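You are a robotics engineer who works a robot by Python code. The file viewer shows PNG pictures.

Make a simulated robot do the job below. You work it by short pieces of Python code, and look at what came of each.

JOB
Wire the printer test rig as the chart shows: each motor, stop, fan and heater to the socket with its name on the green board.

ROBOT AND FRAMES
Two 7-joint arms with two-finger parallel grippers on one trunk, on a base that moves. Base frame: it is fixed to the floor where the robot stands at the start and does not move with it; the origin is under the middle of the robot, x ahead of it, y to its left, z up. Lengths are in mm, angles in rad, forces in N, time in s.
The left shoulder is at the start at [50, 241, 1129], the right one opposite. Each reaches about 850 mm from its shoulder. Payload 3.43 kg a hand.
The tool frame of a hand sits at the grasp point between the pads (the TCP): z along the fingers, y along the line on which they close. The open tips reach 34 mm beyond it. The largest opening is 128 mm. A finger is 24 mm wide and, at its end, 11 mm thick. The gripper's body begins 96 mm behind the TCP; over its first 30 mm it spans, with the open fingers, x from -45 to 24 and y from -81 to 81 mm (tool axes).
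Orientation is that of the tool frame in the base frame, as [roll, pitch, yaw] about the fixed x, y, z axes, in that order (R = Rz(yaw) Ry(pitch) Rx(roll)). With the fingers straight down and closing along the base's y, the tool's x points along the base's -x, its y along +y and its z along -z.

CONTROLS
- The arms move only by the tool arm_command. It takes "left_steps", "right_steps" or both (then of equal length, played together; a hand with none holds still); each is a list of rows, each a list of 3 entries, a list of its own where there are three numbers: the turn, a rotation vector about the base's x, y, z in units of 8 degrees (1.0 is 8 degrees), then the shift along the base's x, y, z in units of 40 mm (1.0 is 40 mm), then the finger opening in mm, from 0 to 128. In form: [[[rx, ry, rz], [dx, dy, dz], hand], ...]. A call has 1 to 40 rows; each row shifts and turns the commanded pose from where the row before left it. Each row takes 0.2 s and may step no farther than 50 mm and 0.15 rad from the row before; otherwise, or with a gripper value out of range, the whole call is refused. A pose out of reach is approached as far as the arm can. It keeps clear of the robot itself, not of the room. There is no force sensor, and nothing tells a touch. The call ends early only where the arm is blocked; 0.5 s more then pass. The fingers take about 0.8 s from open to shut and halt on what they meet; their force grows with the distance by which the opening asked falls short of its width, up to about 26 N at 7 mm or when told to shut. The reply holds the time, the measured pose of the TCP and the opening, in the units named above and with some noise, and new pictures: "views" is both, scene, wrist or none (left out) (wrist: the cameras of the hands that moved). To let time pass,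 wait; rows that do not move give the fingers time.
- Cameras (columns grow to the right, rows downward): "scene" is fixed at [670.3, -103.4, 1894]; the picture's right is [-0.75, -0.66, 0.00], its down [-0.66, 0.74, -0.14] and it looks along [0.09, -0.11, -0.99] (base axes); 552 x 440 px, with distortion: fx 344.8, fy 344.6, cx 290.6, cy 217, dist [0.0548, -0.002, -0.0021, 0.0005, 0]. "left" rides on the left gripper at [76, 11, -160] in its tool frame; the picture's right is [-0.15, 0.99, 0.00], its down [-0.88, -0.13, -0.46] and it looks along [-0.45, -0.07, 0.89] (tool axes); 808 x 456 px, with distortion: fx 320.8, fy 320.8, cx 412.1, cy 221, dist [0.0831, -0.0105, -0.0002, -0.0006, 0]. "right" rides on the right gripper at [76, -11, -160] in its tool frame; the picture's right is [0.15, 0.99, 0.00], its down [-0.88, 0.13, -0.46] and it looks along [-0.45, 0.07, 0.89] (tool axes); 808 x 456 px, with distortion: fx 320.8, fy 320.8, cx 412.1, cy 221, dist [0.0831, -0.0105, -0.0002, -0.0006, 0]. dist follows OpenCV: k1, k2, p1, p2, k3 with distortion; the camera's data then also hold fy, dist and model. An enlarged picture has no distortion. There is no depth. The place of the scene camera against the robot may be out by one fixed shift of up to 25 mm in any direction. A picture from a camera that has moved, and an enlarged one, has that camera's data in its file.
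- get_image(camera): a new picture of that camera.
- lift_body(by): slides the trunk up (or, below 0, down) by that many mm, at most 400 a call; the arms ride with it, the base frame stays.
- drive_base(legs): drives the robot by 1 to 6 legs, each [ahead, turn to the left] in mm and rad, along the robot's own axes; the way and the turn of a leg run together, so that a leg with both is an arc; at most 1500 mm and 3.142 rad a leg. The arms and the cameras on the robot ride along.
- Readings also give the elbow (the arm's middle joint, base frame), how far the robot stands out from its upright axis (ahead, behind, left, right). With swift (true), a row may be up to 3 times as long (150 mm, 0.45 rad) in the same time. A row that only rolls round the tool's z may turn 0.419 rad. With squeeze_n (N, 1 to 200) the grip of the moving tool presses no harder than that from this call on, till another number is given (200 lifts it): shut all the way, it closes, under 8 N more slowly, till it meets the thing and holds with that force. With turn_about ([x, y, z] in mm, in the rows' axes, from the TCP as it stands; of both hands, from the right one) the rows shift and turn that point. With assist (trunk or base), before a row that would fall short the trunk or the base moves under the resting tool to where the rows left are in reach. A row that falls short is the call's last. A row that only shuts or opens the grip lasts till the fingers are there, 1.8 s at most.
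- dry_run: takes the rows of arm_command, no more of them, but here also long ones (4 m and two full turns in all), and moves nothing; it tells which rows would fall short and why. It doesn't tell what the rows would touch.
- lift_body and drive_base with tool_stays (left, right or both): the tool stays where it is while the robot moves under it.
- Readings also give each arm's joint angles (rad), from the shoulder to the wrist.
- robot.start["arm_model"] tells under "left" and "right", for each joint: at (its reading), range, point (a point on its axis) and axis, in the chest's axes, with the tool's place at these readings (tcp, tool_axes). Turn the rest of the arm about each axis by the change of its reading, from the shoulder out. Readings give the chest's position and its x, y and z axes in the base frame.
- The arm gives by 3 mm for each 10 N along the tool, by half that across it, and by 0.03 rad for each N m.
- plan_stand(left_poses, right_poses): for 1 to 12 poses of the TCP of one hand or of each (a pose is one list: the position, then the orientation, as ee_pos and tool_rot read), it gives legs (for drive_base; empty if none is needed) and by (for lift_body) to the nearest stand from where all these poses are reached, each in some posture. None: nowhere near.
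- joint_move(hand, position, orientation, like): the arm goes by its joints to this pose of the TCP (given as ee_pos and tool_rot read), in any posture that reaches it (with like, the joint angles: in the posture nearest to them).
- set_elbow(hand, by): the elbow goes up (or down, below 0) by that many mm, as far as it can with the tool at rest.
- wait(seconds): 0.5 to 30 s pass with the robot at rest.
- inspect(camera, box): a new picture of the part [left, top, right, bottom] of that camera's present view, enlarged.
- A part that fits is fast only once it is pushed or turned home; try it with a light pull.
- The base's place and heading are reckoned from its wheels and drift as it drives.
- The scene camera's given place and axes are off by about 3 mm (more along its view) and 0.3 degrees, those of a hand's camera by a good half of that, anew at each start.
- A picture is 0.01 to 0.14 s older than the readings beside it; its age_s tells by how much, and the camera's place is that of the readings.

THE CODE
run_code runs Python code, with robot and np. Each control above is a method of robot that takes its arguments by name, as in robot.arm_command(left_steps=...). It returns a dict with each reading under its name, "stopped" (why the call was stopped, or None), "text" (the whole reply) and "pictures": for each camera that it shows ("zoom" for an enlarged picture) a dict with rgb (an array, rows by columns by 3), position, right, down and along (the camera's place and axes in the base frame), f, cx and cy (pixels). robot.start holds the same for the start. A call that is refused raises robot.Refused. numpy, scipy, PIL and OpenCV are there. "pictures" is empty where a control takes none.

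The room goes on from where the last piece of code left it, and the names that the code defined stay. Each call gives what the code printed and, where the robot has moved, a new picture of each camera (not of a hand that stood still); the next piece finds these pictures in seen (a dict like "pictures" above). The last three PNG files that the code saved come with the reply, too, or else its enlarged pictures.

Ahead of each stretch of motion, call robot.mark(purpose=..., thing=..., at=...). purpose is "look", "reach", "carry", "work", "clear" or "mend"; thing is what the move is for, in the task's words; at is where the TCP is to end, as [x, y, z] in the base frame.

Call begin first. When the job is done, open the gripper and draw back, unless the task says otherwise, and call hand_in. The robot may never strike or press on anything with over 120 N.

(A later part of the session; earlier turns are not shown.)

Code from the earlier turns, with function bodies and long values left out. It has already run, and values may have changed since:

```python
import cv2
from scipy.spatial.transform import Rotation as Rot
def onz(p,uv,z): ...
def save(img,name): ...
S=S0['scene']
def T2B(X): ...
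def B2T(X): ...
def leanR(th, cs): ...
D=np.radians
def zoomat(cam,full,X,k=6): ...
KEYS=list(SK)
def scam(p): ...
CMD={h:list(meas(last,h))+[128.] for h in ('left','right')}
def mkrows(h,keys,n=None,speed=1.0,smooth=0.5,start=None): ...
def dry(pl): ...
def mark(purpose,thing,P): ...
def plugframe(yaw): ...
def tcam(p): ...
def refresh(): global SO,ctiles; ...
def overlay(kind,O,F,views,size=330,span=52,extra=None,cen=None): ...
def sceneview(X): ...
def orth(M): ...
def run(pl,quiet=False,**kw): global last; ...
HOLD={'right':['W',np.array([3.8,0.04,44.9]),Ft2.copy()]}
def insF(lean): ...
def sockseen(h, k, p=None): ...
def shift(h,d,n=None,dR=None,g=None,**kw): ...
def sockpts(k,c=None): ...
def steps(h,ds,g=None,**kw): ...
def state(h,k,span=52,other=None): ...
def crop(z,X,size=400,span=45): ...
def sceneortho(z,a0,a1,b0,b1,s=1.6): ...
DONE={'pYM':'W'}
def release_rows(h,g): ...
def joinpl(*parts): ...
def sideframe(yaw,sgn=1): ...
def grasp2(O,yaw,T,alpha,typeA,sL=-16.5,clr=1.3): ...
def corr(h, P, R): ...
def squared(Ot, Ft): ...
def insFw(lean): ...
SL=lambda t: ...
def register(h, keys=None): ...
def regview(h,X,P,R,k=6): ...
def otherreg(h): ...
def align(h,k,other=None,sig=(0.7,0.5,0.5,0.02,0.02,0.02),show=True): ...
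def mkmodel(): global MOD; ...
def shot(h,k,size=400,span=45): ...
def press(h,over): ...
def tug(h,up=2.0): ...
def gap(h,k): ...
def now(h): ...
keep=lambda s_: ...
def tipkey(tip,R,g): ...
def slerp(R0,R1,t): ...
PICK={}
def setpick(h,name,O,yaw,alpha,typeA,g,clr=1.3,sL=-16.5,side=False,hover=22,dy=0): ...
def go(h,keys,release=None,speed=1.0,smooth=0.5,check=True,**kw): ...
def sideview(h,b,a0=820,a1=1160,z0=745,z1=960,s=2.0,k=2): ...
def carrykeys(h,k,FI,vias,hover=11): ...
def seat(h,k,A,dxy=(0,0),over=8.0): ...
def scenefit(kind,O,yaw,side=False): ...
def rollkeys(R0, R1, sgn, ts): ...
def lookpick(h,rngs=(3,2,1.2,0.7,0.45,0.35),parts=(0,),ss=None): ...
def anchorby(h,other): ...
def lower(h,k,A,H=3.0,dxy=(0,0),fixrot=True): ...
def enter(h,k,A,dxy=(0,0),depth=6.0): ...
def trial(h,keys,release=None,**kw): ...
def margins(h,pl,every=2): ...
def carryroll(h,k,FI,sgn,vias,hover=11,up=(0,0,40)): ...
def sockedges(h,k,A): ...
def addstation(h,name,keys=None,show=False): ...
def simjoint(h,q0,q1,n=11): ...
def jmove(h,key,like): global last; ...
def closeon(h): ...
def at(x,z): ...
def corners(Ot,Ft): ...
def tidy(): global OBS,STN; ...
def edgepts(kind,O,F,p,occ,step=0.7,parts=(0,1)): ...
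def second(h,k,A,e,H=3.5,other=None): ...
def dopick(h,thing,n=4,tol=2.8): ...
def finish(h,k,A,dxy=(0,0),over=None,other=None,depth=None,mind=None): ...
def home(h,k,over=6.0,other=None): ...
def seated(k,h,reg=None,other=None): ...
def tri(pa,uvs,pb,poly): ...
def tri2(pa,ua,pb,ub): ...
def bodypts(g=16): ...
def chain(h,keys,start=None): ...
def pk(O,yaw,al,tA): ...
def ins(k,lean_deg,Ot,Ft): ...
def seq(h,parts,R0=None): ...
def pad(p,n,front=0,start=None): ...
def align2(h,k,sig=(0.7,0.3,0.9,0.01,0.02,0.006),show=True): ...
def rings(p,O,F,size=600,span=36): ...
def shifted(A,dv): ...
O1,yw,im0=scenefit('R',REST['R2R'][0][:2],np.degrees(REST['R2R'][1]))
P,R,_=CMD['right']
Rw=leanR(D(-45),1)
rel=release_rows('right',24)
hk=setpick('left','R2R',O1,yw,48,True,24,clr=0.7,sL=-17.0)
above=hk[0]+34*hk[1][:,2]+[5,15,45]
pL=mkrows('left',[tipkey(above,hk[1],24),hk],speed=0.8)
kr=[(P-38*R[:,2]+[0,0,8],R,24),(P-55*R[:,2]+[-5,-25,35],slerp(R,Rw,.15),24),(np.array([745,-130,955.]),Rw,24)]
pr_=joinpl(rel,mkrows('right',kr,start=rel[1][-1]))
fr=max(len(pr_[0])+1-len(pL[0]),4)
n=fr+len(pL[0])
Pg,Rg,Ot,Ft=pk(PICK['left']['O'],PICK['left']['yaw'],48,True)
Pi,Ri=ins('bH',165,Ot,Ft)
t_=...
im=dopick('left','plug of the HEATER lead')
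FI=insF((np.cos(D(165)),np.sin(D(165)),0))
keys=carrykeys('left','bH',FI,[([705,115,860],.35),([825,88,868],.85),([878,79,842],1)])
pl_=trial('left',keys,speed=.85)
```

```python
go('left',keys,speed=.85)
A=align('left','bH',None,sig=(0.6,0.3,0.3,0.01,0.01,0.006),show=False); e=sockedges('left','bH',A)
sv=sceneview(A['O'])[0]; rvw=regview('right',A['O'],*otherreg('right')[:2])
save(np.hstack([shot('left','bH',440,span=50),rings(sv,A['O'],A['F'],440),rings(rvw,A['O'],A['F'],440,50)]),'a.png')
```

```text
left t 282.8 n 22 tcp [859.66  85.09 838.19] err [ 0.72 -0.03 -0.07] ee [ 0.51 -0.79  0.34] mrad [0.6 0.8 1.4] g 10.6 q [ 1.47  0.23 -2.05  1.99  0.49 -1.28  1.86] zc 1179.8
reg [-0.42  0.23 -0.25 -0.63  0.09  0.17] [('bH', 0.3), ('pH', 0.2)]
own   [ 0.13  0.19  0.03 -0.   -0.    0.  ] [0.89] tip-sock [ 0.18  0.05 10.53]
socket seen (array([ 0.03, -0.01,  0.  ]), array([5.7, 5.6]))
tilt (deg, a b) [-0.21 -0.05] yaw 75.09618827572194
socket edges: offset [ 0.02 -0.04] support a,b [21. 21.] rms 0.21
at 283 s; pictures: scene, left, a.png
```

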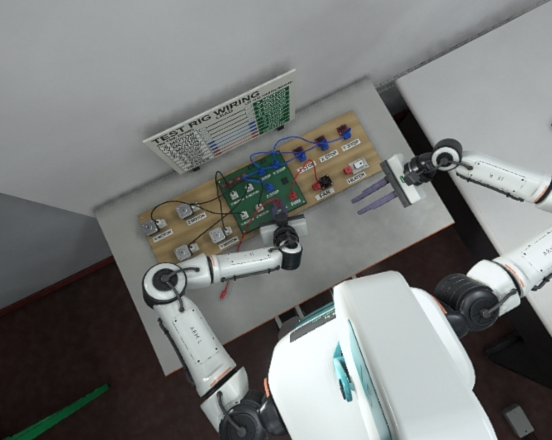

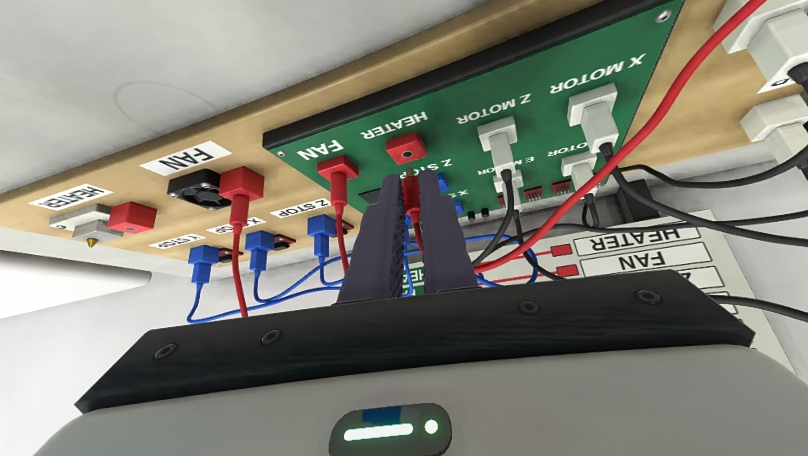

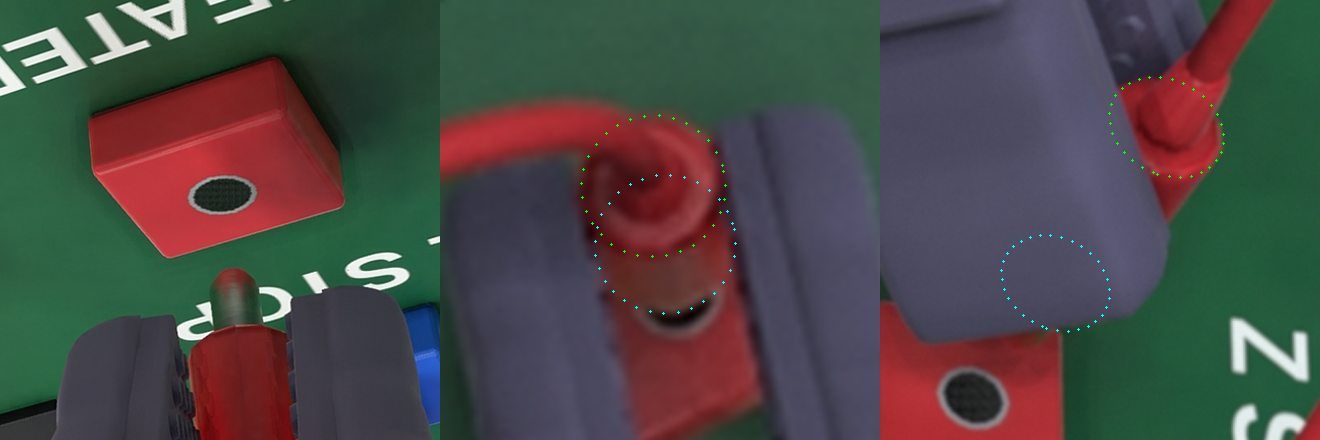

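```python
lower('left','bH',A,H=3.5,dxy=(0,0))
A=align('left','bH',None,sig=(0.3,0.2,0.08,0.004,0.002,0.004),show=False); e=sockedges('left','bH',A)
assert np.abs((A['tip']-SO['bH'])[:2]).max()<1.8
finish('left','bH',A,dxy=e,other='right')
```

```text
left t 283.7 n 3 tcp [859.32  84.91 832.08] err [ 0.72 -0.13  0.94] ee [ 1.19 -0.47  1.16] mrad [-2.3  4.3  1.3] g 10.5 q [ 1.45  0.22 -2.05  1.97  0.48 -1.28  1.86] zc 1179.8
reg [-0.01  0.1  -1.04  0.5   0.04  0.04] [('bH', 0.0), ('pH', 0.2)]
own   [ 0.01 -0.01  0.   -0.   -0.    0.  ] [0.89] tip-sock [ 0.25 -0.3   3.63]
socket seen (array([ 0.04, -0.05,  0.  ]), array([5.9, 5.7]))
tilt (deg, a b) [-0.21 -0.13] yaw 75.08123000495434
socket edges: offset [ 0.01 -0.16] support a,b [21. 21.] rms 0.21
left t 284.8 n 4 tcp [858.73  85.3  824.8 ] err [0.38 0.12 2.29] ee [-0.5   0.26  2.69] mrad [-3.9 -3.1  2. ] g 10.6 q [ 1.43  0.22 -2.06  1.96  0.45 -1.28  1.87] zc 1179.8
depth reached 2.4 of 5.0 commanded
left t 285.8 n 4 tcp [858.42  85.2  817.3 ] err [0.07 0.01 4.79] ee [-0.44 -0.47  5.19] mrad [ -3.4 -13.1   2.9] g 10.5 q [ 1.41  0.22 -2.07  1.95  0.42 -1.28  1.88] zc 1178.4
gap -0.65, arm gives 5.3
registered shoulder-socket [-0.48 -0.43 -0.49] refit [-0.43 -0.35 -0.12] q [0.97] n 1
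left t 286.4 n 2 tcp [857.93  85.53 818.14] err [-0.42  0.34 -1.98] ee [ 0.01 -0.51 -2.02] mrad [ 0.1 -0.   2.5] g 10.5 q [ 1.44  0.22 -2.08  1.96  0.45 -1.27  1.88] zc 1176.6
gap under pull -0.17
registered shoulder-socket [-0.94  0.26  0.02] refit [-0.93  0.32 -0.27] q [0.93] n 1
at 286 s; pictures: scene, left, a.png
```

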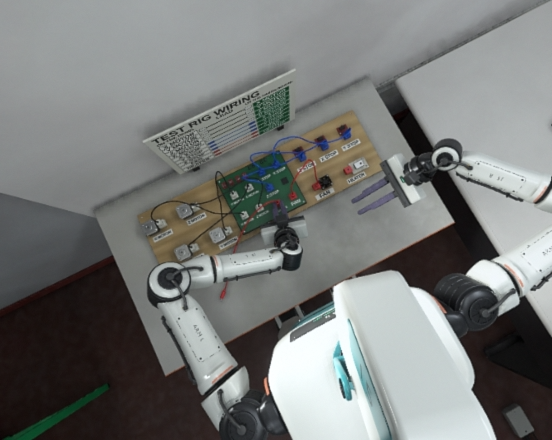

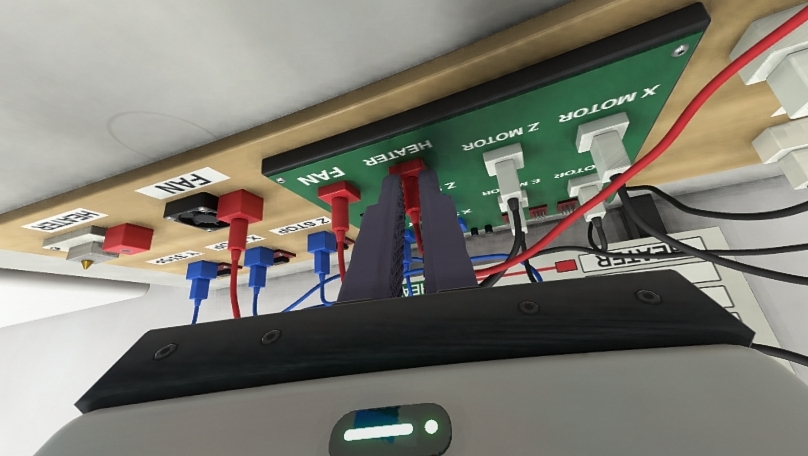

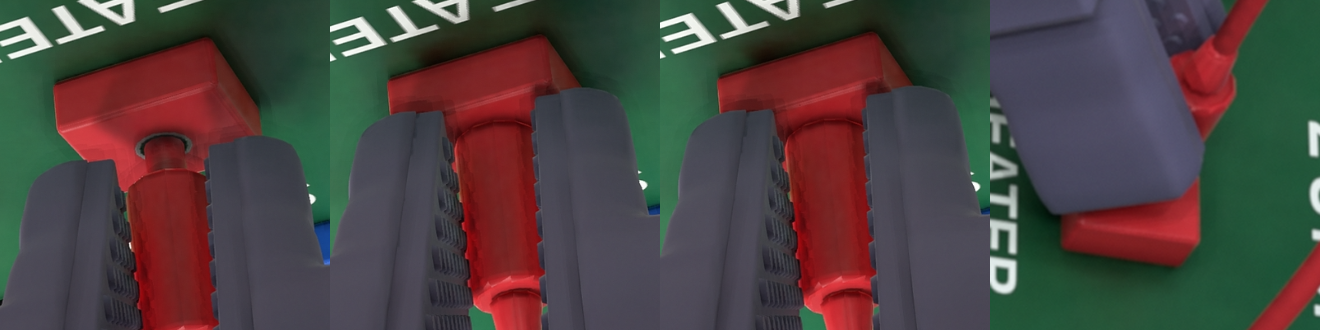

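```python
DONE['bH']='R'
c=B2T(onz(scam(S),(222,297),755)); c2=B2T(onz(scam(S),(227,284),755)); u=c-c2; print(c,np.degrees(np.arctan2(u[1],u[0])))
O1,yw,im0=scenefit('R',c[:2],np.degrees(np.arctan2(u[1],u[0])))
save(np.hstack([im0,crop(sceneview(O1)[0],O1,300,120)]),'a.png'); save(sceneortho(754,600,1000,-50,550,2.0),'b.png')
```

```text
[698.83 374.56 755.  ] 132.87778467166186
scene fit [698.72 375.19 755.05] 134.1 [0.54]
at 286 s; pictures: a.png, b.png
```

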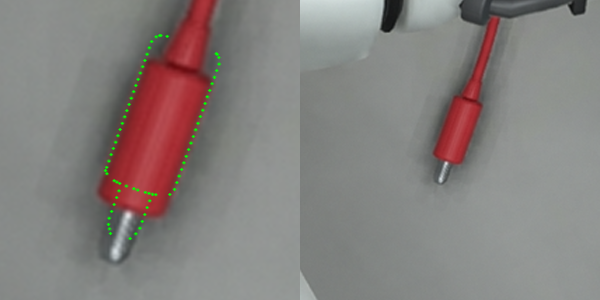

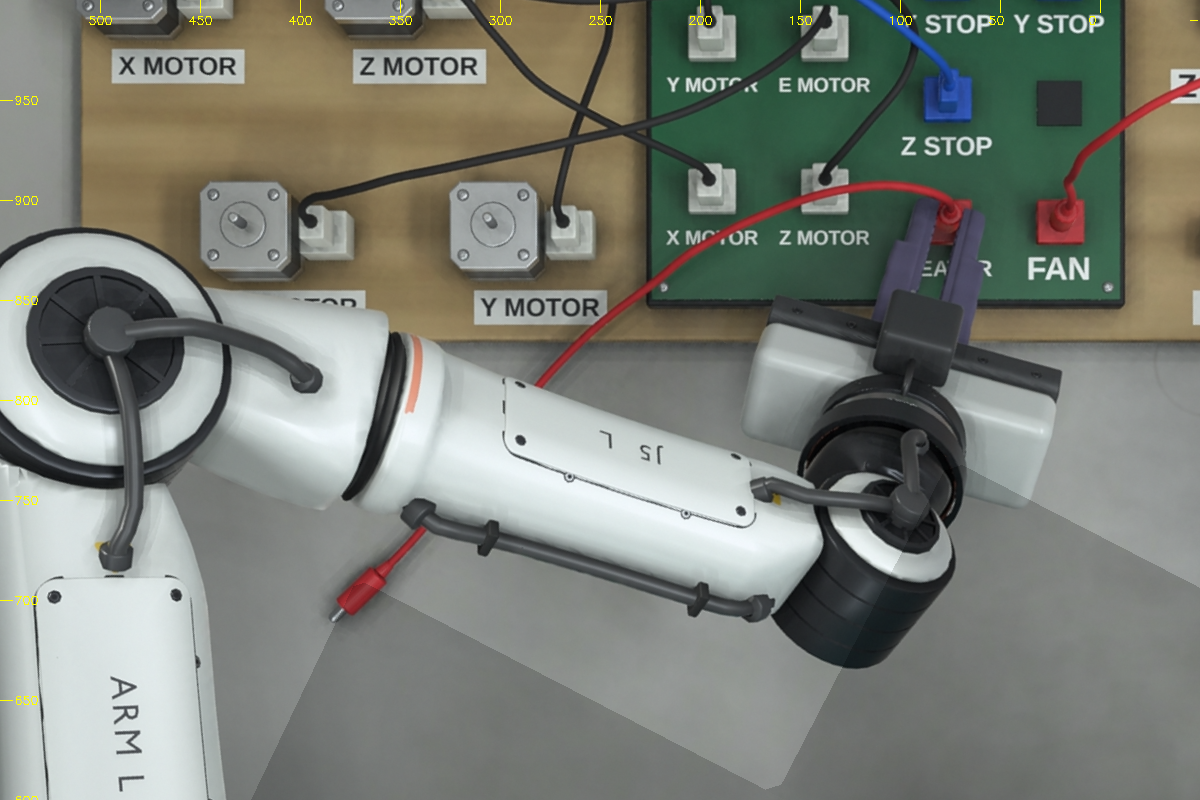

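```python
O1,yw,im0=scenefit('R',[696,378.2],134.1); save(im0,'a.png')
P,R,_=CMD['left']; Rl=leanR(D(40),-1)
kl=[(P-38*R[:,2]+[0,0,8],R,24),(P-55*R[:,2]+[-8,25,45],slerp(R,Rl,.12),24),(np.array([740,330,960.]),slerp(R,Rl,.65),24),(np.array([690,590,960.]),Rl,24)]
rel=release_rows('left',24); pL=joinpl(rel,mkrows('left',kl,start=rel[1][-1]))
print(len(pL[0]),dry({'left':pL})[:300])
hk=setpick('right','R2L',O1,yw,45,True,24,clr=0.7,sL=-17.3); Pg=hk[0]-[0,0,22]; print(np.round(Pg+bodypts()@hk[1].T))
above=hk[0]+34*hk[1][:,2]+[5,-20,45]; R0=CMD['right'][1]
pr_=mkrows('right',[tipkey([725,150,900],slerp(R0,hk[1],.6),24),tipkey(above,slerp(R0,hk[1],.98),24),hk],speed=.9)
fr=len(pL[0])-8; n=fr+len(pr_[0]); pl_={'left':pad(pL,n),'right':pad(pr_,n,fr,CMD['right'])}
t_=dry(pl_); print(n,t_[:400])
for (Pr,Rr,_),(Pl,Rl_,_) in zip(pl_['right'][1],pl_['left'][1]): print(np.round(Pr),np.round(Pr+Rr@[76,-11,-160]),'|',np.round(Pl),np.round(Pl+Rl_@[76,11,-160]))
```

```text
scene fit [696.3  377.89 755.05] 133.6 [0.72]
20 every row is in reach
[[729. 226. 818.]
 [744. 211. 840.]
 [847. 338. 818.]
 [861. 322. 840.]
 [696. 261. 867.]
 [710. 246. 888.]
 [813. 373. 867.]
 [827. 358. 888.]]
27 right hand would fall short: row 27 (row 27: the arm would meet the robot's body; short by 7.0 mm and 0.0 rad; no clear posture reaches the last pose from here; it does with the base 600.0 mm ahead and 0.0 to the left; with assist the robot looks for a place from which the rows are in reach)
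[ 745. -130.  955.] [ 734. -189. 1122.] | [858.  85. 820.] [703. 138. 889.]
[ 745. -130.  955.] [ 734. -189. 1122.] | [849.  88. 835.] [694. 141. 904.]
[ 745. -130.  955.] [ 734. -189. 1122.] | [832.  97. 865.] [677. 146. 937.]
[ 745. -130.  955.] [ 734. -189. 1122.] | [820. 112. 892.] [668. 152. 974.]
[ 745. -130.  955.] [ 734. -189. 1122.] | [811. 131. 909.] [ 662.  162. 1000.]
[ 745. -130.  955.] [ 734. -189. 1122.] | [802. 155. 916.] [ 659.  178. 1018.]
[ 745. -130.  955.] [ 734. -189. 1122.] | [793. 179. 923.] [ 657.  196. 1035.]
[ 745. -130.  955.] [ 734. -189. 1122.] | [785. 203. 930.] [ 656.  215. 1051.]
[ 745. -130.  955.] [ 734. -189. 1122.] | [776. 228. 936.] [ 656.  236. 1067.]
[ 745. -130.  955.] [ 734. -189. 1122.] | [767. 253. 942.] [ 658.  259. 1081.]
[ 745. -130.  955.] [ 734. -189. 1122.] | [759. 278. 948.] [ 660.  283. 1095.]
[ 745. -130.  955.] [ 734. -189. 1122.] | [750. 303. 954.] [ 662.  308. 1108.]
[ 744. -114.  953.] [ 735. -174. 1120.] | [741. 331. 959.] [ 665.  338. 1119.]
[743. -83. 949.] [ 737. -143. 1116.] | [732. 372. 960.] [ 669.  383. 1126.]
[742. -43. 945.] [ 740. -104. 1111.] | [724. 415. 961.] [ 672.  431. 1129.]
[741.  -4. 940.] [ 743.  -64. 1107.] | [716. 459. 961.] [ 675.  481. 1132.]
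[739.  36. 935.] [ 746.  -24. 1102.] | [708. 503. 961.] [ 677.  531. 1133.]
[738.  75. 930.] [ 748.   16. 1097.] | [699. 546. 960.] [ 678.  582. 1133.]
[736. 114. 925.] [ 751.   56. 1092.] | [693. 575. 960.] [ 679.  617. 1132.]
[734. 153. 915.] [ 753.   95. 1082.] | [690. 590. 960.] [ 679.  635. 1131.]
[732. 190. 902.] [ 754.  134. 1068.] | [690. 590. 960.] [ 679.  635. 1131.]
[730. 227. 888.] [ 754.  172. 1055.] | [690. 590. 960.] [ 679.  635. 1131.]
[728. 265. 874.] [ 755.  211. 1041.] | [690. 590. 960.] [ 679.  635. 1131.]
[726. 302. 860.] [ 756.  249. 1027.] | [690. 590. 960.] [ 679.  635. 1131.]
[723. 334. 838.] [ 755.  283. 1005.] | [690. 590. 960.] [ 679.  635. 1131.]
[720. 348. 816.] [753. 297. 983.] | [690. 590. 960.] [ 679.  635. 1131.]
[719. 354. 804.] [752. 303. 971.] | [690. 590. 960.] [ 679.  635. 1131.]
at 286 s; pictures: scene, a.png
```

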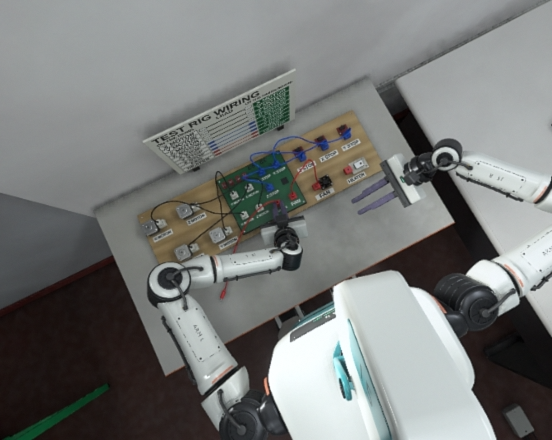

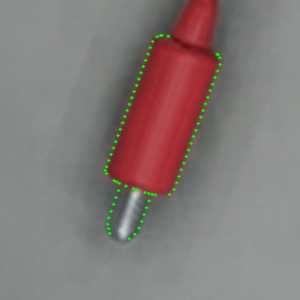

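```python
for al,dyaw in [(50,0),(55,0),(58,0),(50,-12),(55,-12)]:
    hk=setpick('right','R2L',O1,yw+D(dyaw),al,True,24,clr=0.7,sL=-16.5); Pg=hk[0]-[0,0,22]
    above=hk[0]+34*hk[1][:,2]+[5,-20,45]
    pr_=mkrows('right',[tipkey([725,150,900],slerp(R0,hk[1],.6),24),tipkey(above,slerp(R0,hk[1],.98),24),hk,(Pg-[0,0,2],hk[1],24)],speed=1)
    n=fr+len(pr_[0]); t_=dry({'left':pad(pL,n),'right':pad(pr_,n,fr,CMD['right'])}); print(al,dyaw,n,t_[:260]); print(np.round(Pg+bodypts()@hk[1].T)[2:4])
ps=tcam(scam(zoomat('scene',tcam(scam(S)),np.array([879,320,790.]))))
pr=regview('right',[879,300,800],*otherreg('right')[:2],k=5)
save(ps['rgb'],'a.png'); save(pr['rgb'],'b.png')
```

```text
50 0 26 right hand would fall short: row 25, 26 (row 25: the arm would meet the robot's body; short by 6.0 mm and 0.0 rad; the last pose is in reach with the trunk moved by -50.0 mm; with assist the robot looks for a place from which the rows are in reach)
[[850. 334. 808.]
 [866. 318. 827.]]
55 0 26 right hand would fall short: row 25, 26 (row 25: the arm would meet the robot's body; short by 6.0 mm and 0.0 rad; the last pose is in reach with the trunk moved by -50.0 mm; with assist the robot looks for a place from which the rows are in reach)
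[[853. 331. 797.]
 [870. 313. 814.]]
58 0 26 right hand would fall short: row 25, 26 (row 25: the arm would meet the robot's body; short by 10.0 mm and 0.0 rad; the last pose is in reach with the trunk moved by -50.0 mm; with assist the robot looks for a place from which the rows are in reach)
[[855. 329. 791.]
 [872. 311. 807.]]
50 -12 26 every row is in reach
[[837. 303. 808.]
 [849. 284. 827.]]
55 -12 26 every row is in reach
[[840. 299. 797.]
 [853. 278. 814.]]
at 286 s; pictures: scene, a.png, b.png
```

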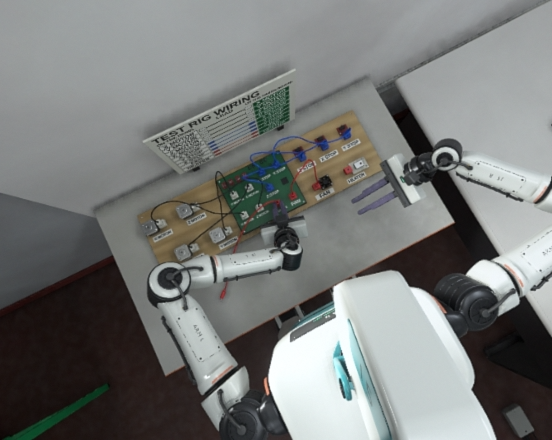

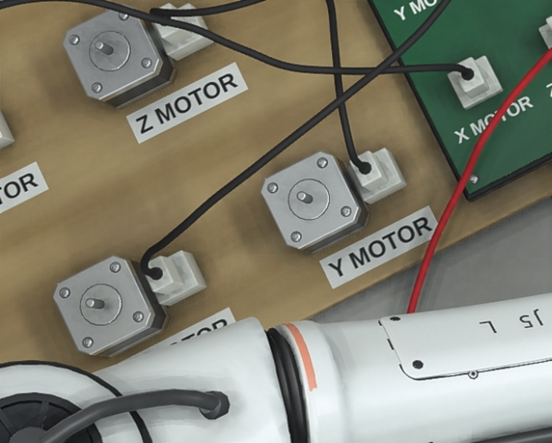

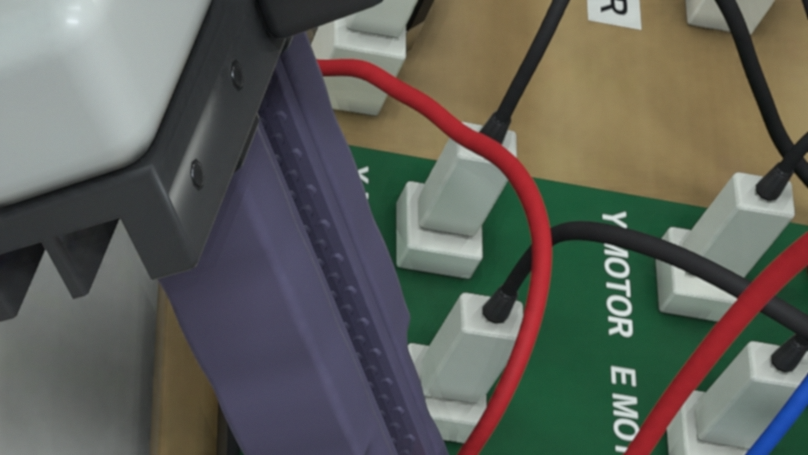

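```python
def yawed(O,yaw,dy,s=-17.):
    u0=np.array([np.cos(yaw),np.sin(yaw),0]); u1=np.array([np.cos(yaw+dy),np.sin(yaw+dy),0]); return O+s*u0-s*u1,yaw+dy
for al,dyaw in [(50,-6),(48,-8),(48,-12),(50,-9)]:
    Oy,yy=yawed(O1,yw,D(dyaw)); hk=setpick('right','R2L',Oy,yy,al,True,26,clr=0.7,sL=-16.8); Pg=hk[0]-[0,0,22]
    above=hk[0]+34*hk[1][:,2]+[5,-20,45]
    pr_=mkrows('right',[tipkey([725,150,900],slerp(R0,hk[1],.6),24),tipkey(above,slerp(R0,hk[1],.98),24),hk,(Pg-[0,0,2],hk[1],24)],speed=1)
    n=fr+len(pr_[0]); t_=dry({'left':pad(pL,n),'right':pad(pr_,n,fr,CMD['right'])}); print(al,dyaw,n,t_[:200])
Oy,yy=yawed(O1,yw,D(-12)); Pg,Rg,Ot,Ft=pk(Oy,yy,49,True)
def rows_of(h,keys):
    P,R,g=CMD[h]; rows=[]
    for Pn,Rn,gn in keys:
        rows.append([[float(x) for x in T2B(Rot.from_matrix(Rn@R.T).as_rotvec())/np.radians(8)],[float(x) for x in T2B(Pn-P)/40],float(gn)]); P,R=Pn,Rn
    return rows
for ld in (150,165,180,-160):
    Pi,Ri=ins('pH',ld,Ot,Ft)
    kr=[CMD['right']]*3+[(Pg+[0,-30,70],Rg,24),(Pg,Rg,24),(Pg+[0,0,40],Rg,0),(np.array([730,170,890.]),slerp(Rg,Ri,.3),0),(np.array([780,-80,900.]),slerp(Rg,Ri,.7),0),(Pi+[0,0,50],Ri,0),(Pi-[0,0,8],Ri,0)]
    kl_=[kl[1],kl[2],kl[3]]+[kl[3]]*7
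    print(ld,robot.dry_run(right_steps=rows_of('right',kr),left_steps=rows_of('left',kl_))['text'][:200])
```

```text
50 -6 26 every row is in reach
48 -8 26 every row is in reach
48 -12 26 every row is in reach
50 -9 26 every row is in reach
150 every row is in reach
165 every row is in reach
180 right hand would fall short: row 10 (row 10: joint 5 at its end (1 is at the shoulder); short by 10.0 mm and 0.0 rad; another posture of the arm reaches the last pose; with assist the robot looks for 
-160 every row is in reach
at 286 s; pictures: scene
```

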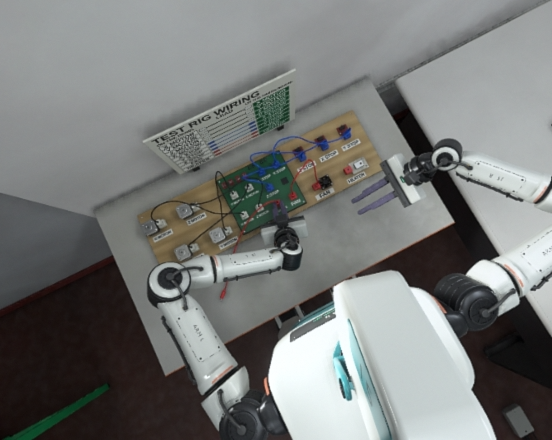

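```python
DY=D(-10); Oy,yy=yawed(O1,yw,DY); hk=setpick('right','R2L',Oy,yy,48,True,26,clr=0.7,sL=-16.8)
PICK['right'].update(O=O1.copy(),yaw=yw)
above=hk[0]+34*hk[1][:,2]+[5,-20,45]
pr_=mkrows('right',[tipkey([725,150,900],slerp(R0,hk[1],.6),25),tipkey(above,slerp(R0,hk[1],.98),26),hk],speed=.9)
n=fr+len(pr_[0]); pl_={'left':pad(pL,n),'right':pad(pr_,n,fr,CMD['right'])}
t_=dry(pl_); assert 'every row' in t_, t_
mark('reach','free plug of the HEATER lead',hk[0]-[0,0,22])
run(pl_)
im=lookpick('right'); save(im,'a.png')
```

```text
left t 292.9 n 27 tcp [689.58 591.35 961.81] err [-0.42  1.35  1.81] ee [0.21 0.48 2.4 ] mrad [-0.2 -0.  -0.2] g 24.5 q [ 1.57  1.82 -1.68  1.55  2.25 -1.65  1.3 ] zc 1176.3
right t 292.9 n 27 tcp [717.61 349.5  801.59] err [ 0.05 -1.76 -1.84] ee [-0.7  -1.57 -1.03] mrad [ 4.  -0.9  0.7] g 31.2 q [ 1.24 -0.18 -1.9   1.11 -0.88  0.74 -1.32] zc 1176.3
plug [696.97 376.93 755.2 ] 134.3 off anchor [-1.16  0.18  0.15  0.    0.    0.01] q [0.98] reg [0. 0. 0.] 0
at 293 s; pictures: scene, right, left, a.png
```

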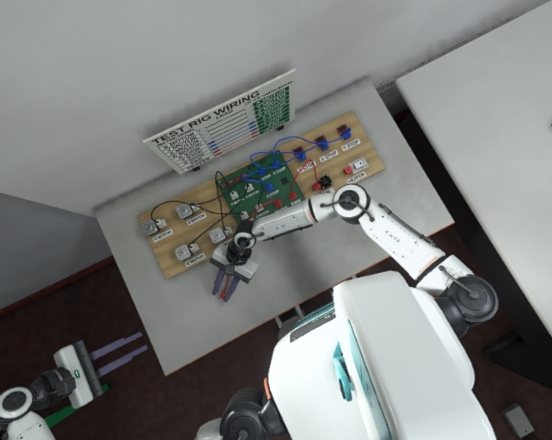

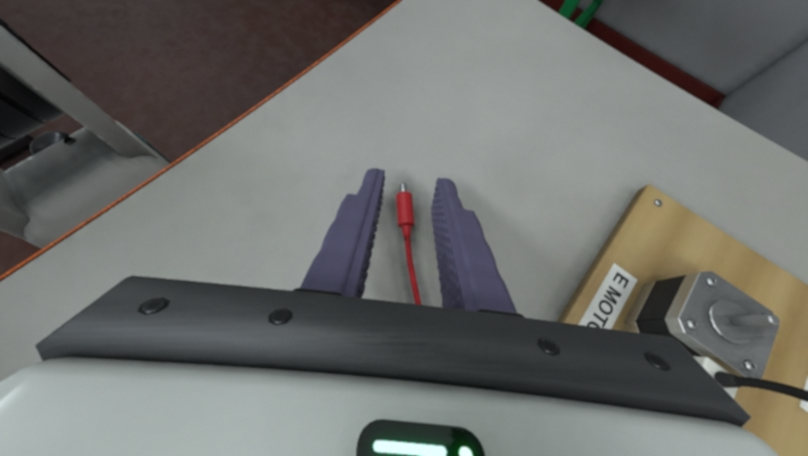

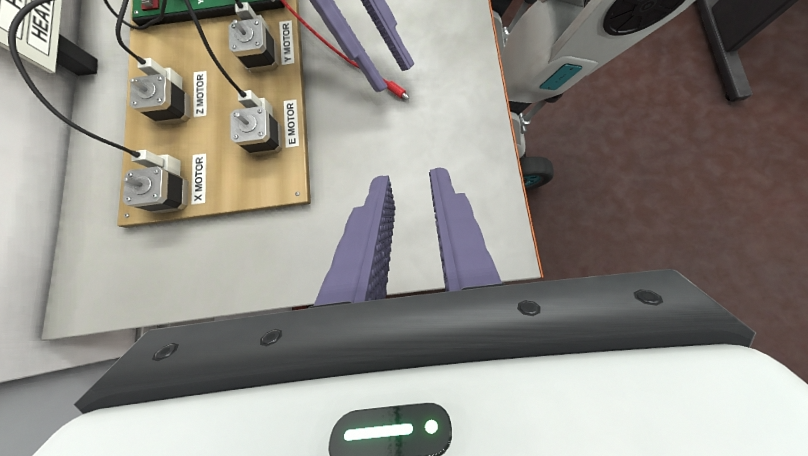

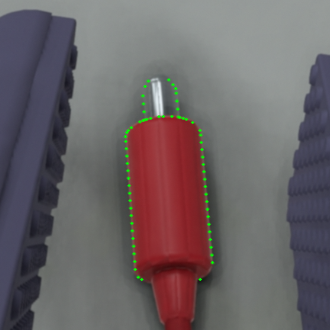

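```python
h='right'; d_=PICK[h]
Oy,yy=yawed(d_['O'],d_['yaw'],DY); Pg,Rg=grasp2(Oy,yy,d_['T'],d_['alpha'],True,d_['sL'],d_['clr'])
mark('reach','free plug of the HEATER lead',Pg); ez=(d_['P']-CMD[h][0])[2]-(d_['O'][2]-d_['anchor'][2]); dz=min(0,0.7*(ez+0.1))
pl_={h:mkrows(h,[(CMD[h][0]+Pg-d_['P']+[0,0,dz],Rg@d_['R'].T@CMD[h][1],26)],n=4)}
t_=dry(pl_); assert 'every row' in t_, t_
run(pl_)
im0=lookpick(h,rngs=(2,1.5,1.0,0.7,0.45,0.35)); P,R=d_['P'],d_['R']
Oy,yy=yawed(d_['O1'],d_['yaw'],np.arctan2(R[1,2],R[0,2])-d_['yaw']); Ot=(Oy-P)@R; want=(Oy-grasp2(Oy,yy,d_['T'],d_['alpha'],True,d_['sL'],d_['clr'])[0])@R
low=min((P+R@np.array([x,0,34]))[2] for x in (11.75,-11.75))-d_['O'][2]+d_['T']/2; print(Ot,want,'low',low)
assert np.linalg.norm(Ot-want)<2.8 and low<2.4
d_.update(O1=Oy,F1=plugframe(yy))
save(np.hstack([im0,closeon(h)]),'a.png')
```

```text
right t 294.2 n 4 tcp [717.47 349.94 780.53] err [-1.   -2.35 -1.57] ee [-0.25 -1.97 -0.3 ] mrad [4.5 3.3 2. ] g 25.4 q [ 1.18 -0.21 -1.9   1.02 -0.88  0.77 -1.38] zc 1176.3
plug [695.11 376.28 755.33] 134.3 off anchor [-0.32  1.97  0.28  0.    0.    0.  ] q [1.0] reg [0. 0. 0.] 0
[ 4.32 -0.63 42.6 ] [ 3.17 -0.01 43.08] low -0.43283198956073665
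opening 10.5
held [ 4.2   0.1  42.57] [-0.11 -0.1  -0.06 -0.    0.   -0.  ] [1.0]
at 295 s; pictures: scene, right, a.png
```

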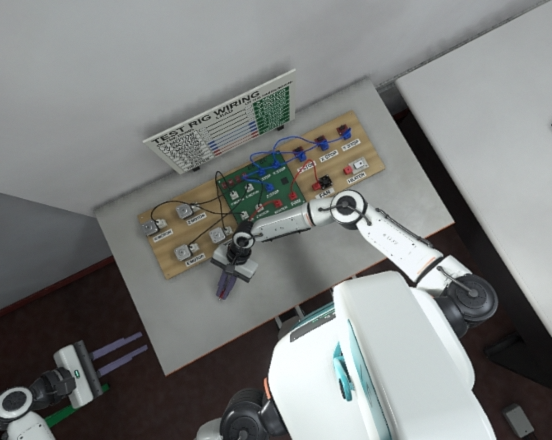

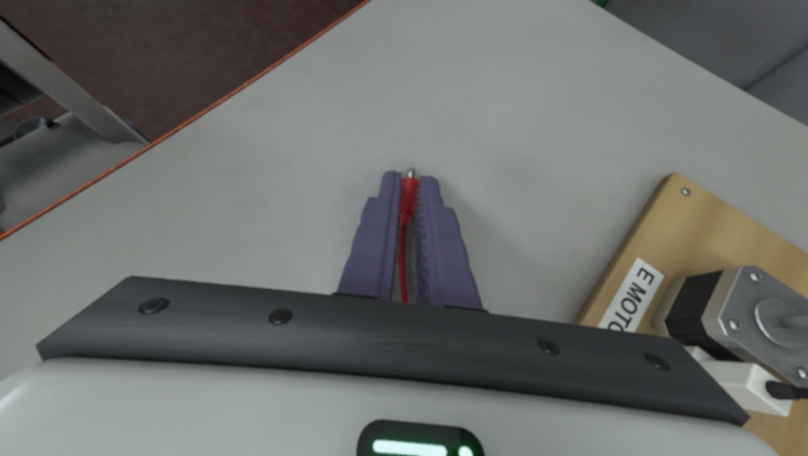

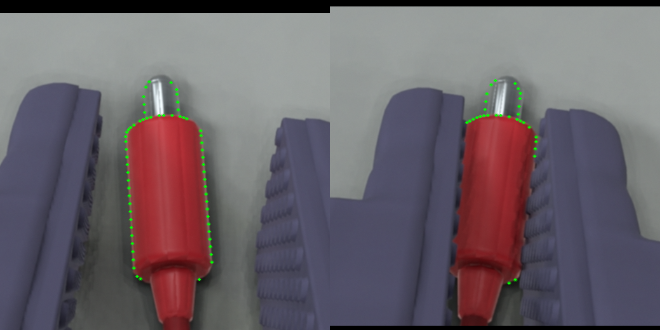

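```python
FI=insF((np.cos(D(150)),np.sin(D(150)),0))
keys=carrykeys('right','pH',FI,[([690,260,860],.2),([700,70,880],.45),([765,-100,882],.75),([850,-172,862],.97),([877,-181,838],1)])
pl_=trial('right',keys,speed=.85)
for P_,R_,g_ in pl_['right'][1]:
    B_=P_+bodypts()@R_.T; i=B_[:,0].argmax(); print(np.round(P_+R_@HOLD['right'][1]),'back corner',np.round(B_[i]),'cam',np.round(P_+R_@[76,-11,-160]),'wrist',np.round(P_-236*R_[:,2]))
```

```text
20 every row is in reach
[699. 379. 772.] back corner [855. 295. 849.] cam [747. 290. 961.] wrist [817. 207. 956.]
[698. 368. 799.] back corner [853. 286. 881.] cam [743. 282. 991.] wrist [813. 200. 989.]
[696. 337. 820.] back corner [846. 262. 915.] cam [ 730.  263. 1019.] wrist [ 801.  182. 1026.]
[693. 303. 838.] back corner [839. 237. 947.] cam [ 716.  241. 1043.] wrist [ 788.  163. 1059.]
[691. 267. 854.] back corner [830. 212. 977.] cam [ 701.  219. 1064.] wrist [ 774.  143. 1090.]
[692. 229. 863.] back corner [823. 184. 997.] cam [ 689.  193. 1075.] wrist [ 761.  120. 1110.]
[694. 189. 867.] back corner [ 818.  154. 1011.] cam [ 679.  165. 1081.] wrist [ 750.   96. 1124.]
[696. 149. 872.] back corner [ 811.  125. 1025.] cam [ 668.  137. 1085.] wrist [ 737.   71. 1136.]
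[698. 109. 876.] back corner [ 804.   96. 1037.] cam [ 657.  108. 1087.] wrist [ 725.   47. 1146.]
[703.  68. 879.] back corner [ 799.   67. 1047.] cam [ 649.   79. 1087.] wrist [ 713.   24. 1154.]
[716.  29. 880.] back corner [ 800.   44. 1025.] cam [ 645.   53. 1082.] wrist [ 705.    4. 1158.]
[731. -11. 881.] back corner [ 802.   18. 1030.] cam [ 643.   26. 1074.] wrist [ 698.  -15. 1157.]
[746. -50. 881.] back corner [ 804.   -9. 1033.] cam [ 642.   -2. 1063.] wrist [ 691.  -35. 1154.]
[762. -89. 881.] back corner [ 807.  -34. 1033.] cam [ 643.  -30. 1050.] wrist [ 685.  -55. 1147.]
[ 786. -118.  877.] back corner [ 817.  -51. 1028.] cam [ 652.  -49. 1031.] wrist [ 686.  -66. 1132.]
[ 814. -141.  870.] back corner [ 830.  -62. 1018.] cam [ 666.  -66. 1007.] wrist [ 691.  -74. 1111.]
[ 843. -165.  861.] back corner [ 845.  -74. 1003.] cam [682. -83. 979.] wrist [ 700.  -83. 1086.]
[ 869. -178.  837.] back corner [863. -82. 975.] cam [702. -94. 943.] wrist [ 714.  -89. 1050.]
[ 877. -181.  814.] back corner [870. -84. 950.] cam [709. -97. 917.] wrist [ 720.  -90. 1025.]
[ 879. -182.  801.] back corner [872. -84. 937.] cam [711. -97. 904.] wrist [ 721.  -91. 1012.]
at 295 s; pictures: scene
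```

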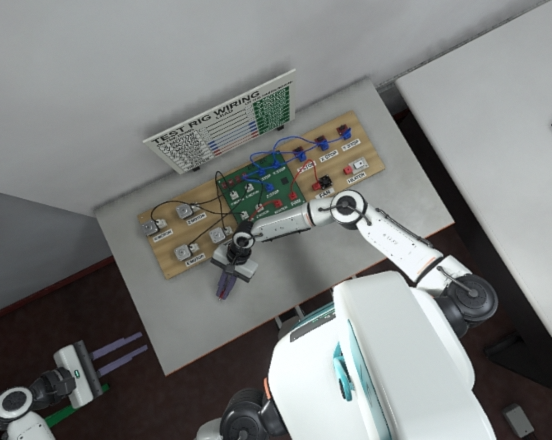

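```python
go('right',keys,speed=.85)
A=align('right','pH',None,sig=(0.6,0.3,0.3,0.01,0.01,0.006),show=False); e=sockedges('right','pH',A)
sv=sceneview(A['O'])[0]
save(np.hstack([shot('right','pH',500,span=50),rings(sv,A['O'],A['F'],500)]),'a.png')
```

```text
right t 299.3 n 20 tcp [ 857.82 -170.91  834.15] err [ 0.33 -1.43 -1.65] ee [-0.46 -1.41 -0.31] mrad [ 3.6 -3.7  2.5] g 10.4 q [ 1.66  0.73 -2.33  2.2  -2.6   1.43 -0.81] zc 1176.8
reg [-0.23  0.01 -0.35  0.01  0.05 -0.01] [('pH', 0.1)]
own   [-0.02  0.02 -0.02 -0.   -0.   -0.  ] [0.86] tip-sock [ 0.25 -1.16  9.08]
socket seen (array([ 0., -0.,  0.]), array([5.7, 5.6]))
tilt (deg, a b) [0.17 0.34] yaw 60.14704523480131
socket edges: offset [-0.03 -0.09] support a,b [21. 21.] rms 0.13
at 300 s; pictures: scene, right, a.png
```

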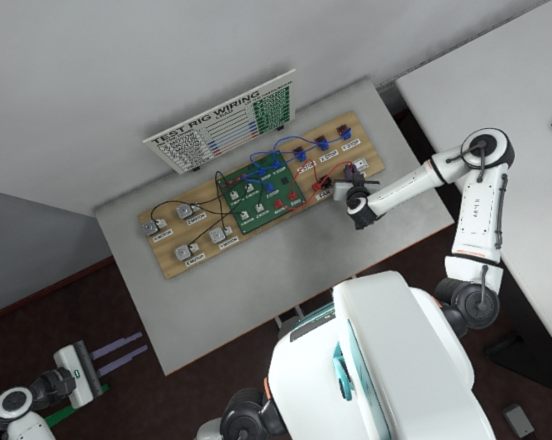

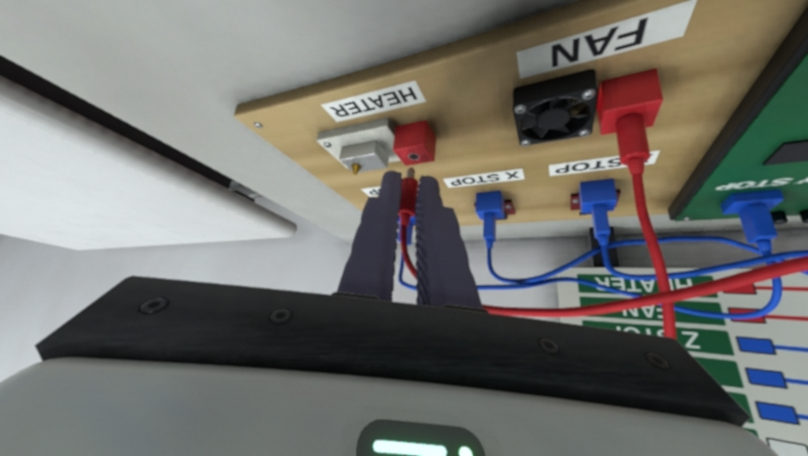

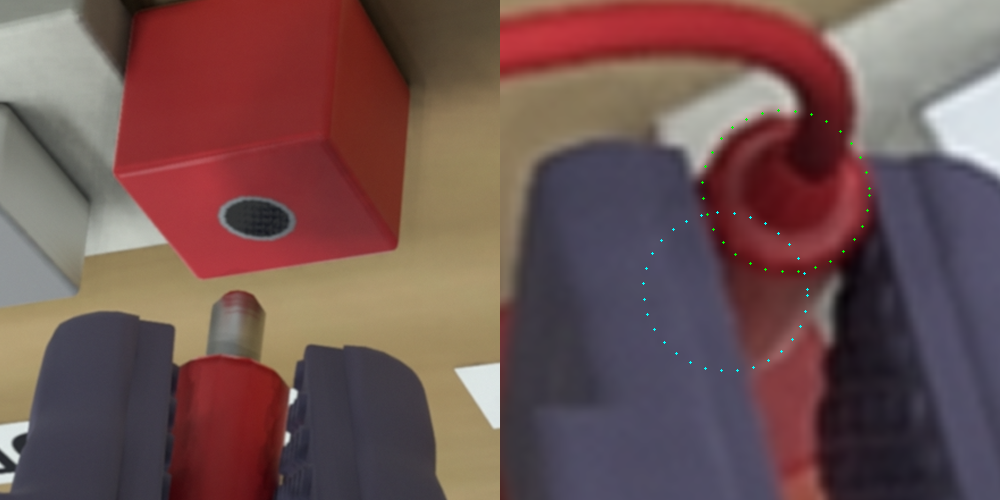

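```python
lower('right','pH',A,H=3.5,dxy=(0,0))
A=align('right','pH',None,sig=(0.3,0.2,0.08,0.004,0.002,0.004),show=False); e=sockedges('right','pH',A)
assert np.abs((A['tip']-SO['pH'])[:2]).max()<1.8
sv=sceneview(A['O'])[0]; save(np.hstack([shot('right','pH',400,span=40),rings(sv,A['O'],A['F'],400)]),'b.png')
finish('right','pH',A,dxy=e)
```

```text
right t 300.5 n 3 tcp [ 856.9  -169.82  828.87] err [-0.47 -1.76 -1.34] ee [-1.95 -1.42 -0.01] mrad [ 3.6 -2.3  3. ] g 10.4 q [ 1.64  0.72 -2.33  2.19 -2.6   1.43 -0.81] zc 1176.8
reg [ 0.22  0.28  0.12  0.03 -0.04  0.02] [('pH', 0.1)]
own   [ 0.03  0.02  0.   -0.   -0.   -0.  ] [0.88] tip-sock [-0.37 -0.11  4.19]
socket seen (array([ 0., -0.,  0.]), array([5.9, 5.6]))
tilt (deg, a b) [-0.06  0.02] yaw 60.179722191480856
socket edges: offset [-0.08 -0.11] support a,b [21. 21.] rms 0.16
right t 301.6 n 4 tcp [ 857.63 -169.77  821.91] err [-0.03 -1.71  0.89] ee [-0.49 -1.5   1.58] mrad [-1.5 -6.6  1.4] g 10.4 q [ 1.62  0.71 -2.33  2.17 -2.62  1.43 -0.8 ] zc 1176.9
depth reached 2.7 of 5.0 commanded
right t 302.7 n 4 tcp [ 856.86 -169.27  814.69] err [-0.8  -1.22  3.67] ee [-0.78 -1.29  5.18] mrad [ -3.3 -12.4   0.5] g 10.4 q [ 1.6   0.7  -2.33  2.15 -2.64  1.44 -0.78] zc 1176.7
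gap -0.80, arm gives 5.2
registered shoulder-socket [-0.31 -0.15 -0.8 ] refit [-0.3  -0.13  0.02] q [0.9] n 0
right t 303.2 n 2 tcp [ 857.66 -169.83  815.42] err [-0.   -1.77 -3.21] ee [-0.68 -1.57 -3.23] mrad [5.3 2.2 4.9] g 10.4 q [ 1.61  0.71 -2.33  2.16 -2.62  1.42 -0.8 ] zc 1176.3
gap under pull -0.49
registered shoulder-socket [ 0.04 -0.31 -0.49] refit [ 0.05 -0.31  0.27] q [0.96] n 0
at 303 s; pictures: scene, right, b.png, a.png
```

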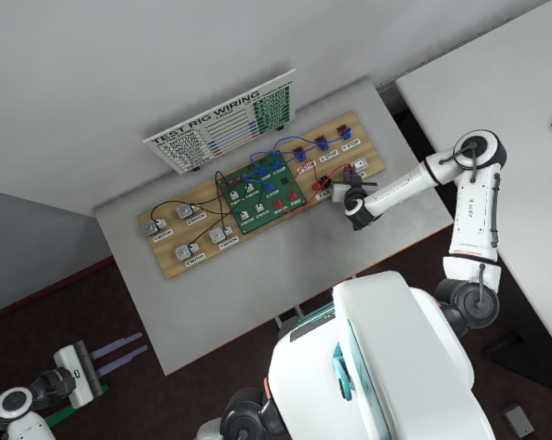

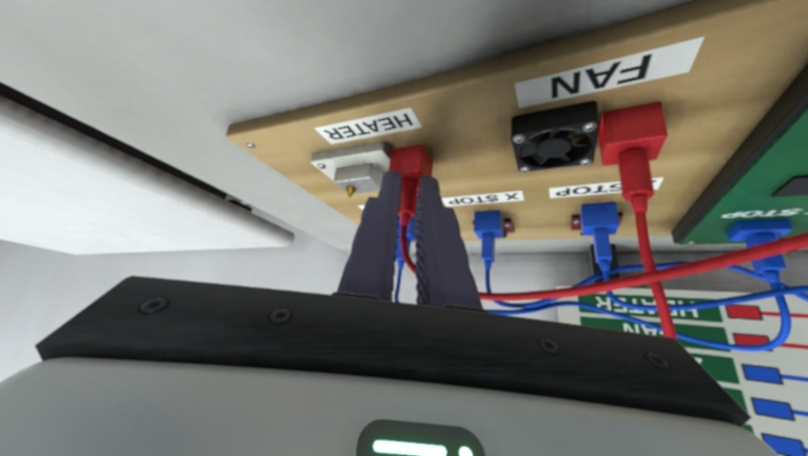

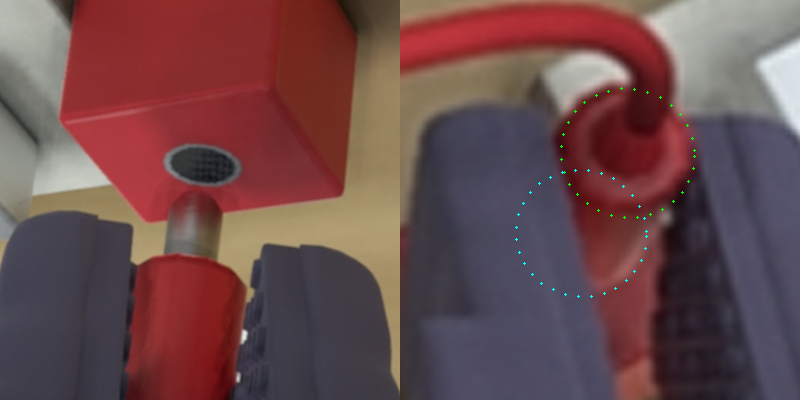

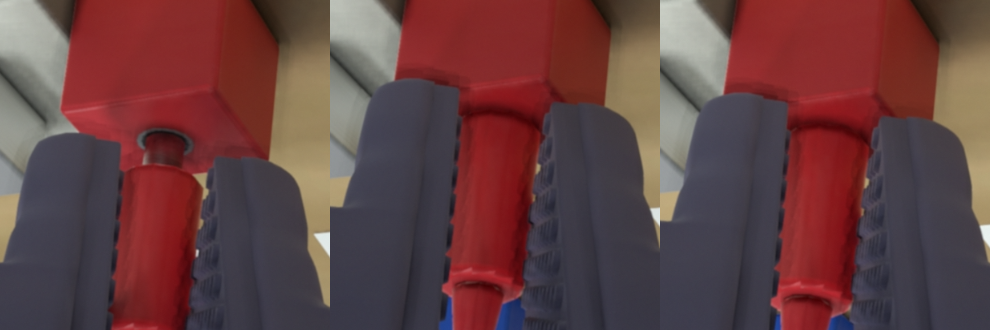

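```python
DONE['pH']='R'
P,R,_=CMD['right']; Rf=slerp(R,Rw,.5)
keys=[(P-38*R[:,2]+[0,0,8],R,26),(P-60*R[:,2]+[-8,-12,35],slerp(R,Rf,.2),30),(np.array([725,-215,965.]),Rf,45)]
mark('clear','let go of the HEATER plug and draw back',keys[-1][0])
go('right',keys,release=26)
save(sceneortho(754,790,1120,-330,560,1.5),'a.png')
```

```text
right t 306.6 n 10 tcp [ 724.41 -216.01  963.7 ] err [-0.59 -1.01 -1.3 ] ee [-0.14 -1.36 -0.4 ] mrad [1.9 1.  0.6] g 44.5 q [ 2.07  1.62 -1.98  2.43 -1.55  1.44 -1.28] zc 1176.6
at 307 s; pictures: scene, right, a.png
```

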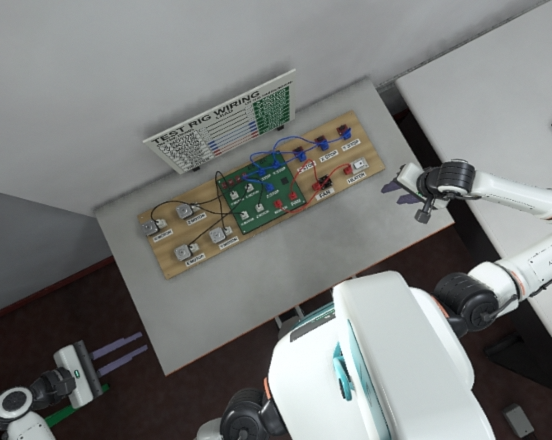

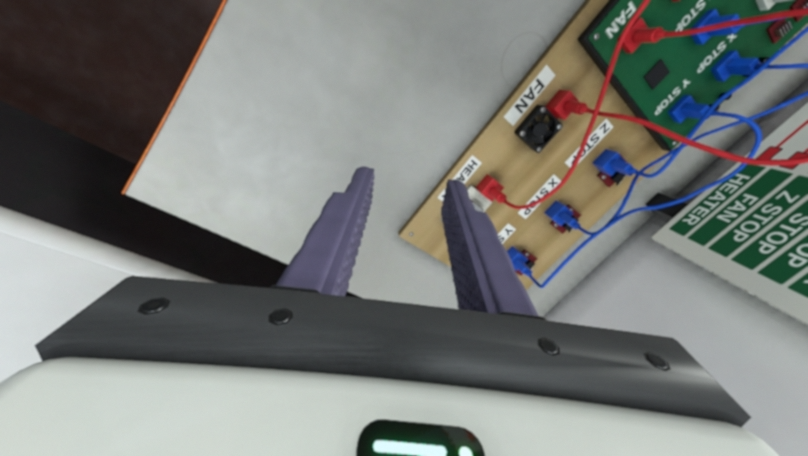

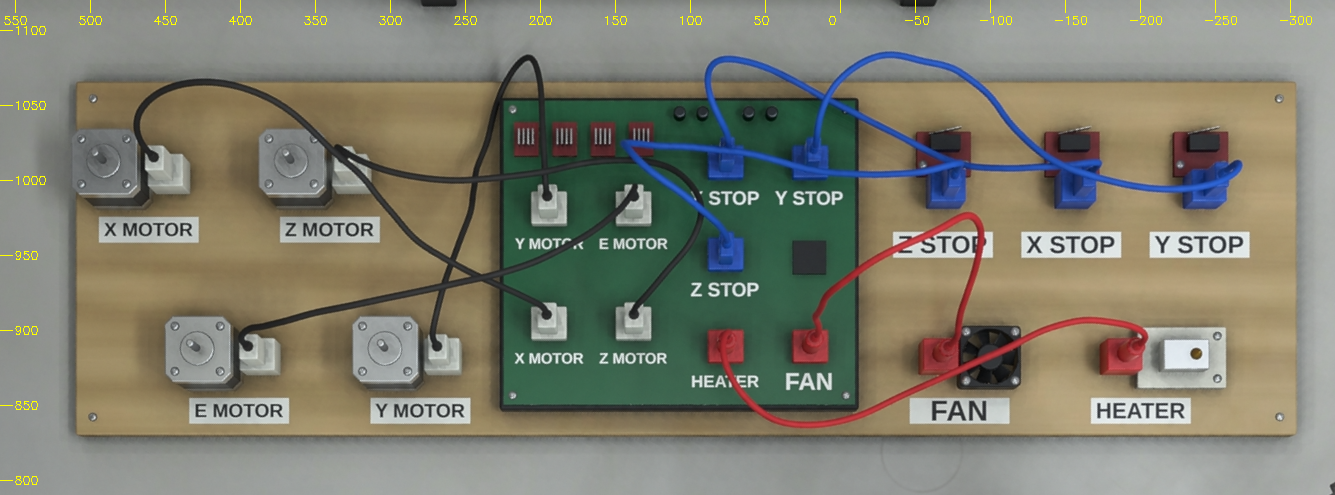

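```python
ims=[]
PL,RL=now('left'); PR,RR=now('right')
for k in KEYS:
    h='left' if k[-1]=='M' or k=='bH' else 'right'; P_,R_=(PL,RL) if h=='left' else (PR,RR)
    try:
        v=regview(h,SO[k]+[0,0,10],P_,R_); im=crop(v,SO[k]+[0,0,8],220,55).copy()
    except Exception as ex:
        im=crop(sceneview(SO[k])[0],SO[k]+[0,0,8],220,55).copy()
    cv2.putText(im,k,(4,18),0,0.6,(255,255,0),2); ims.append(im)
save(np.vstack([np.hstack(ims[i:i+6]) for i in (0,6,12)]),'a.png')
ims=[]
for k in KEYS:
    kind=DONE[k]; V=[sceneview(SO[k])]; im=overlay(kind,SO[k],insF((0,-1,0)),V,size=220,span=50,cen=SO[k]+[0,0,10]).copy(); cv2.putText(im,k,(4,18),0,0.6,(255,255,0),2); ims.append(im)
save(np.vstack([np.hstack(ims[i:i+6]) for i in (0,6,12)]),'b.png')
z=robot.inspect(camera='scene',box=[130,55,320,195])['pictures']['zoom']['rgb']; save(z,'c.png')
```

```text
at 307 s; pictures: a.png, b.png, c.png
```

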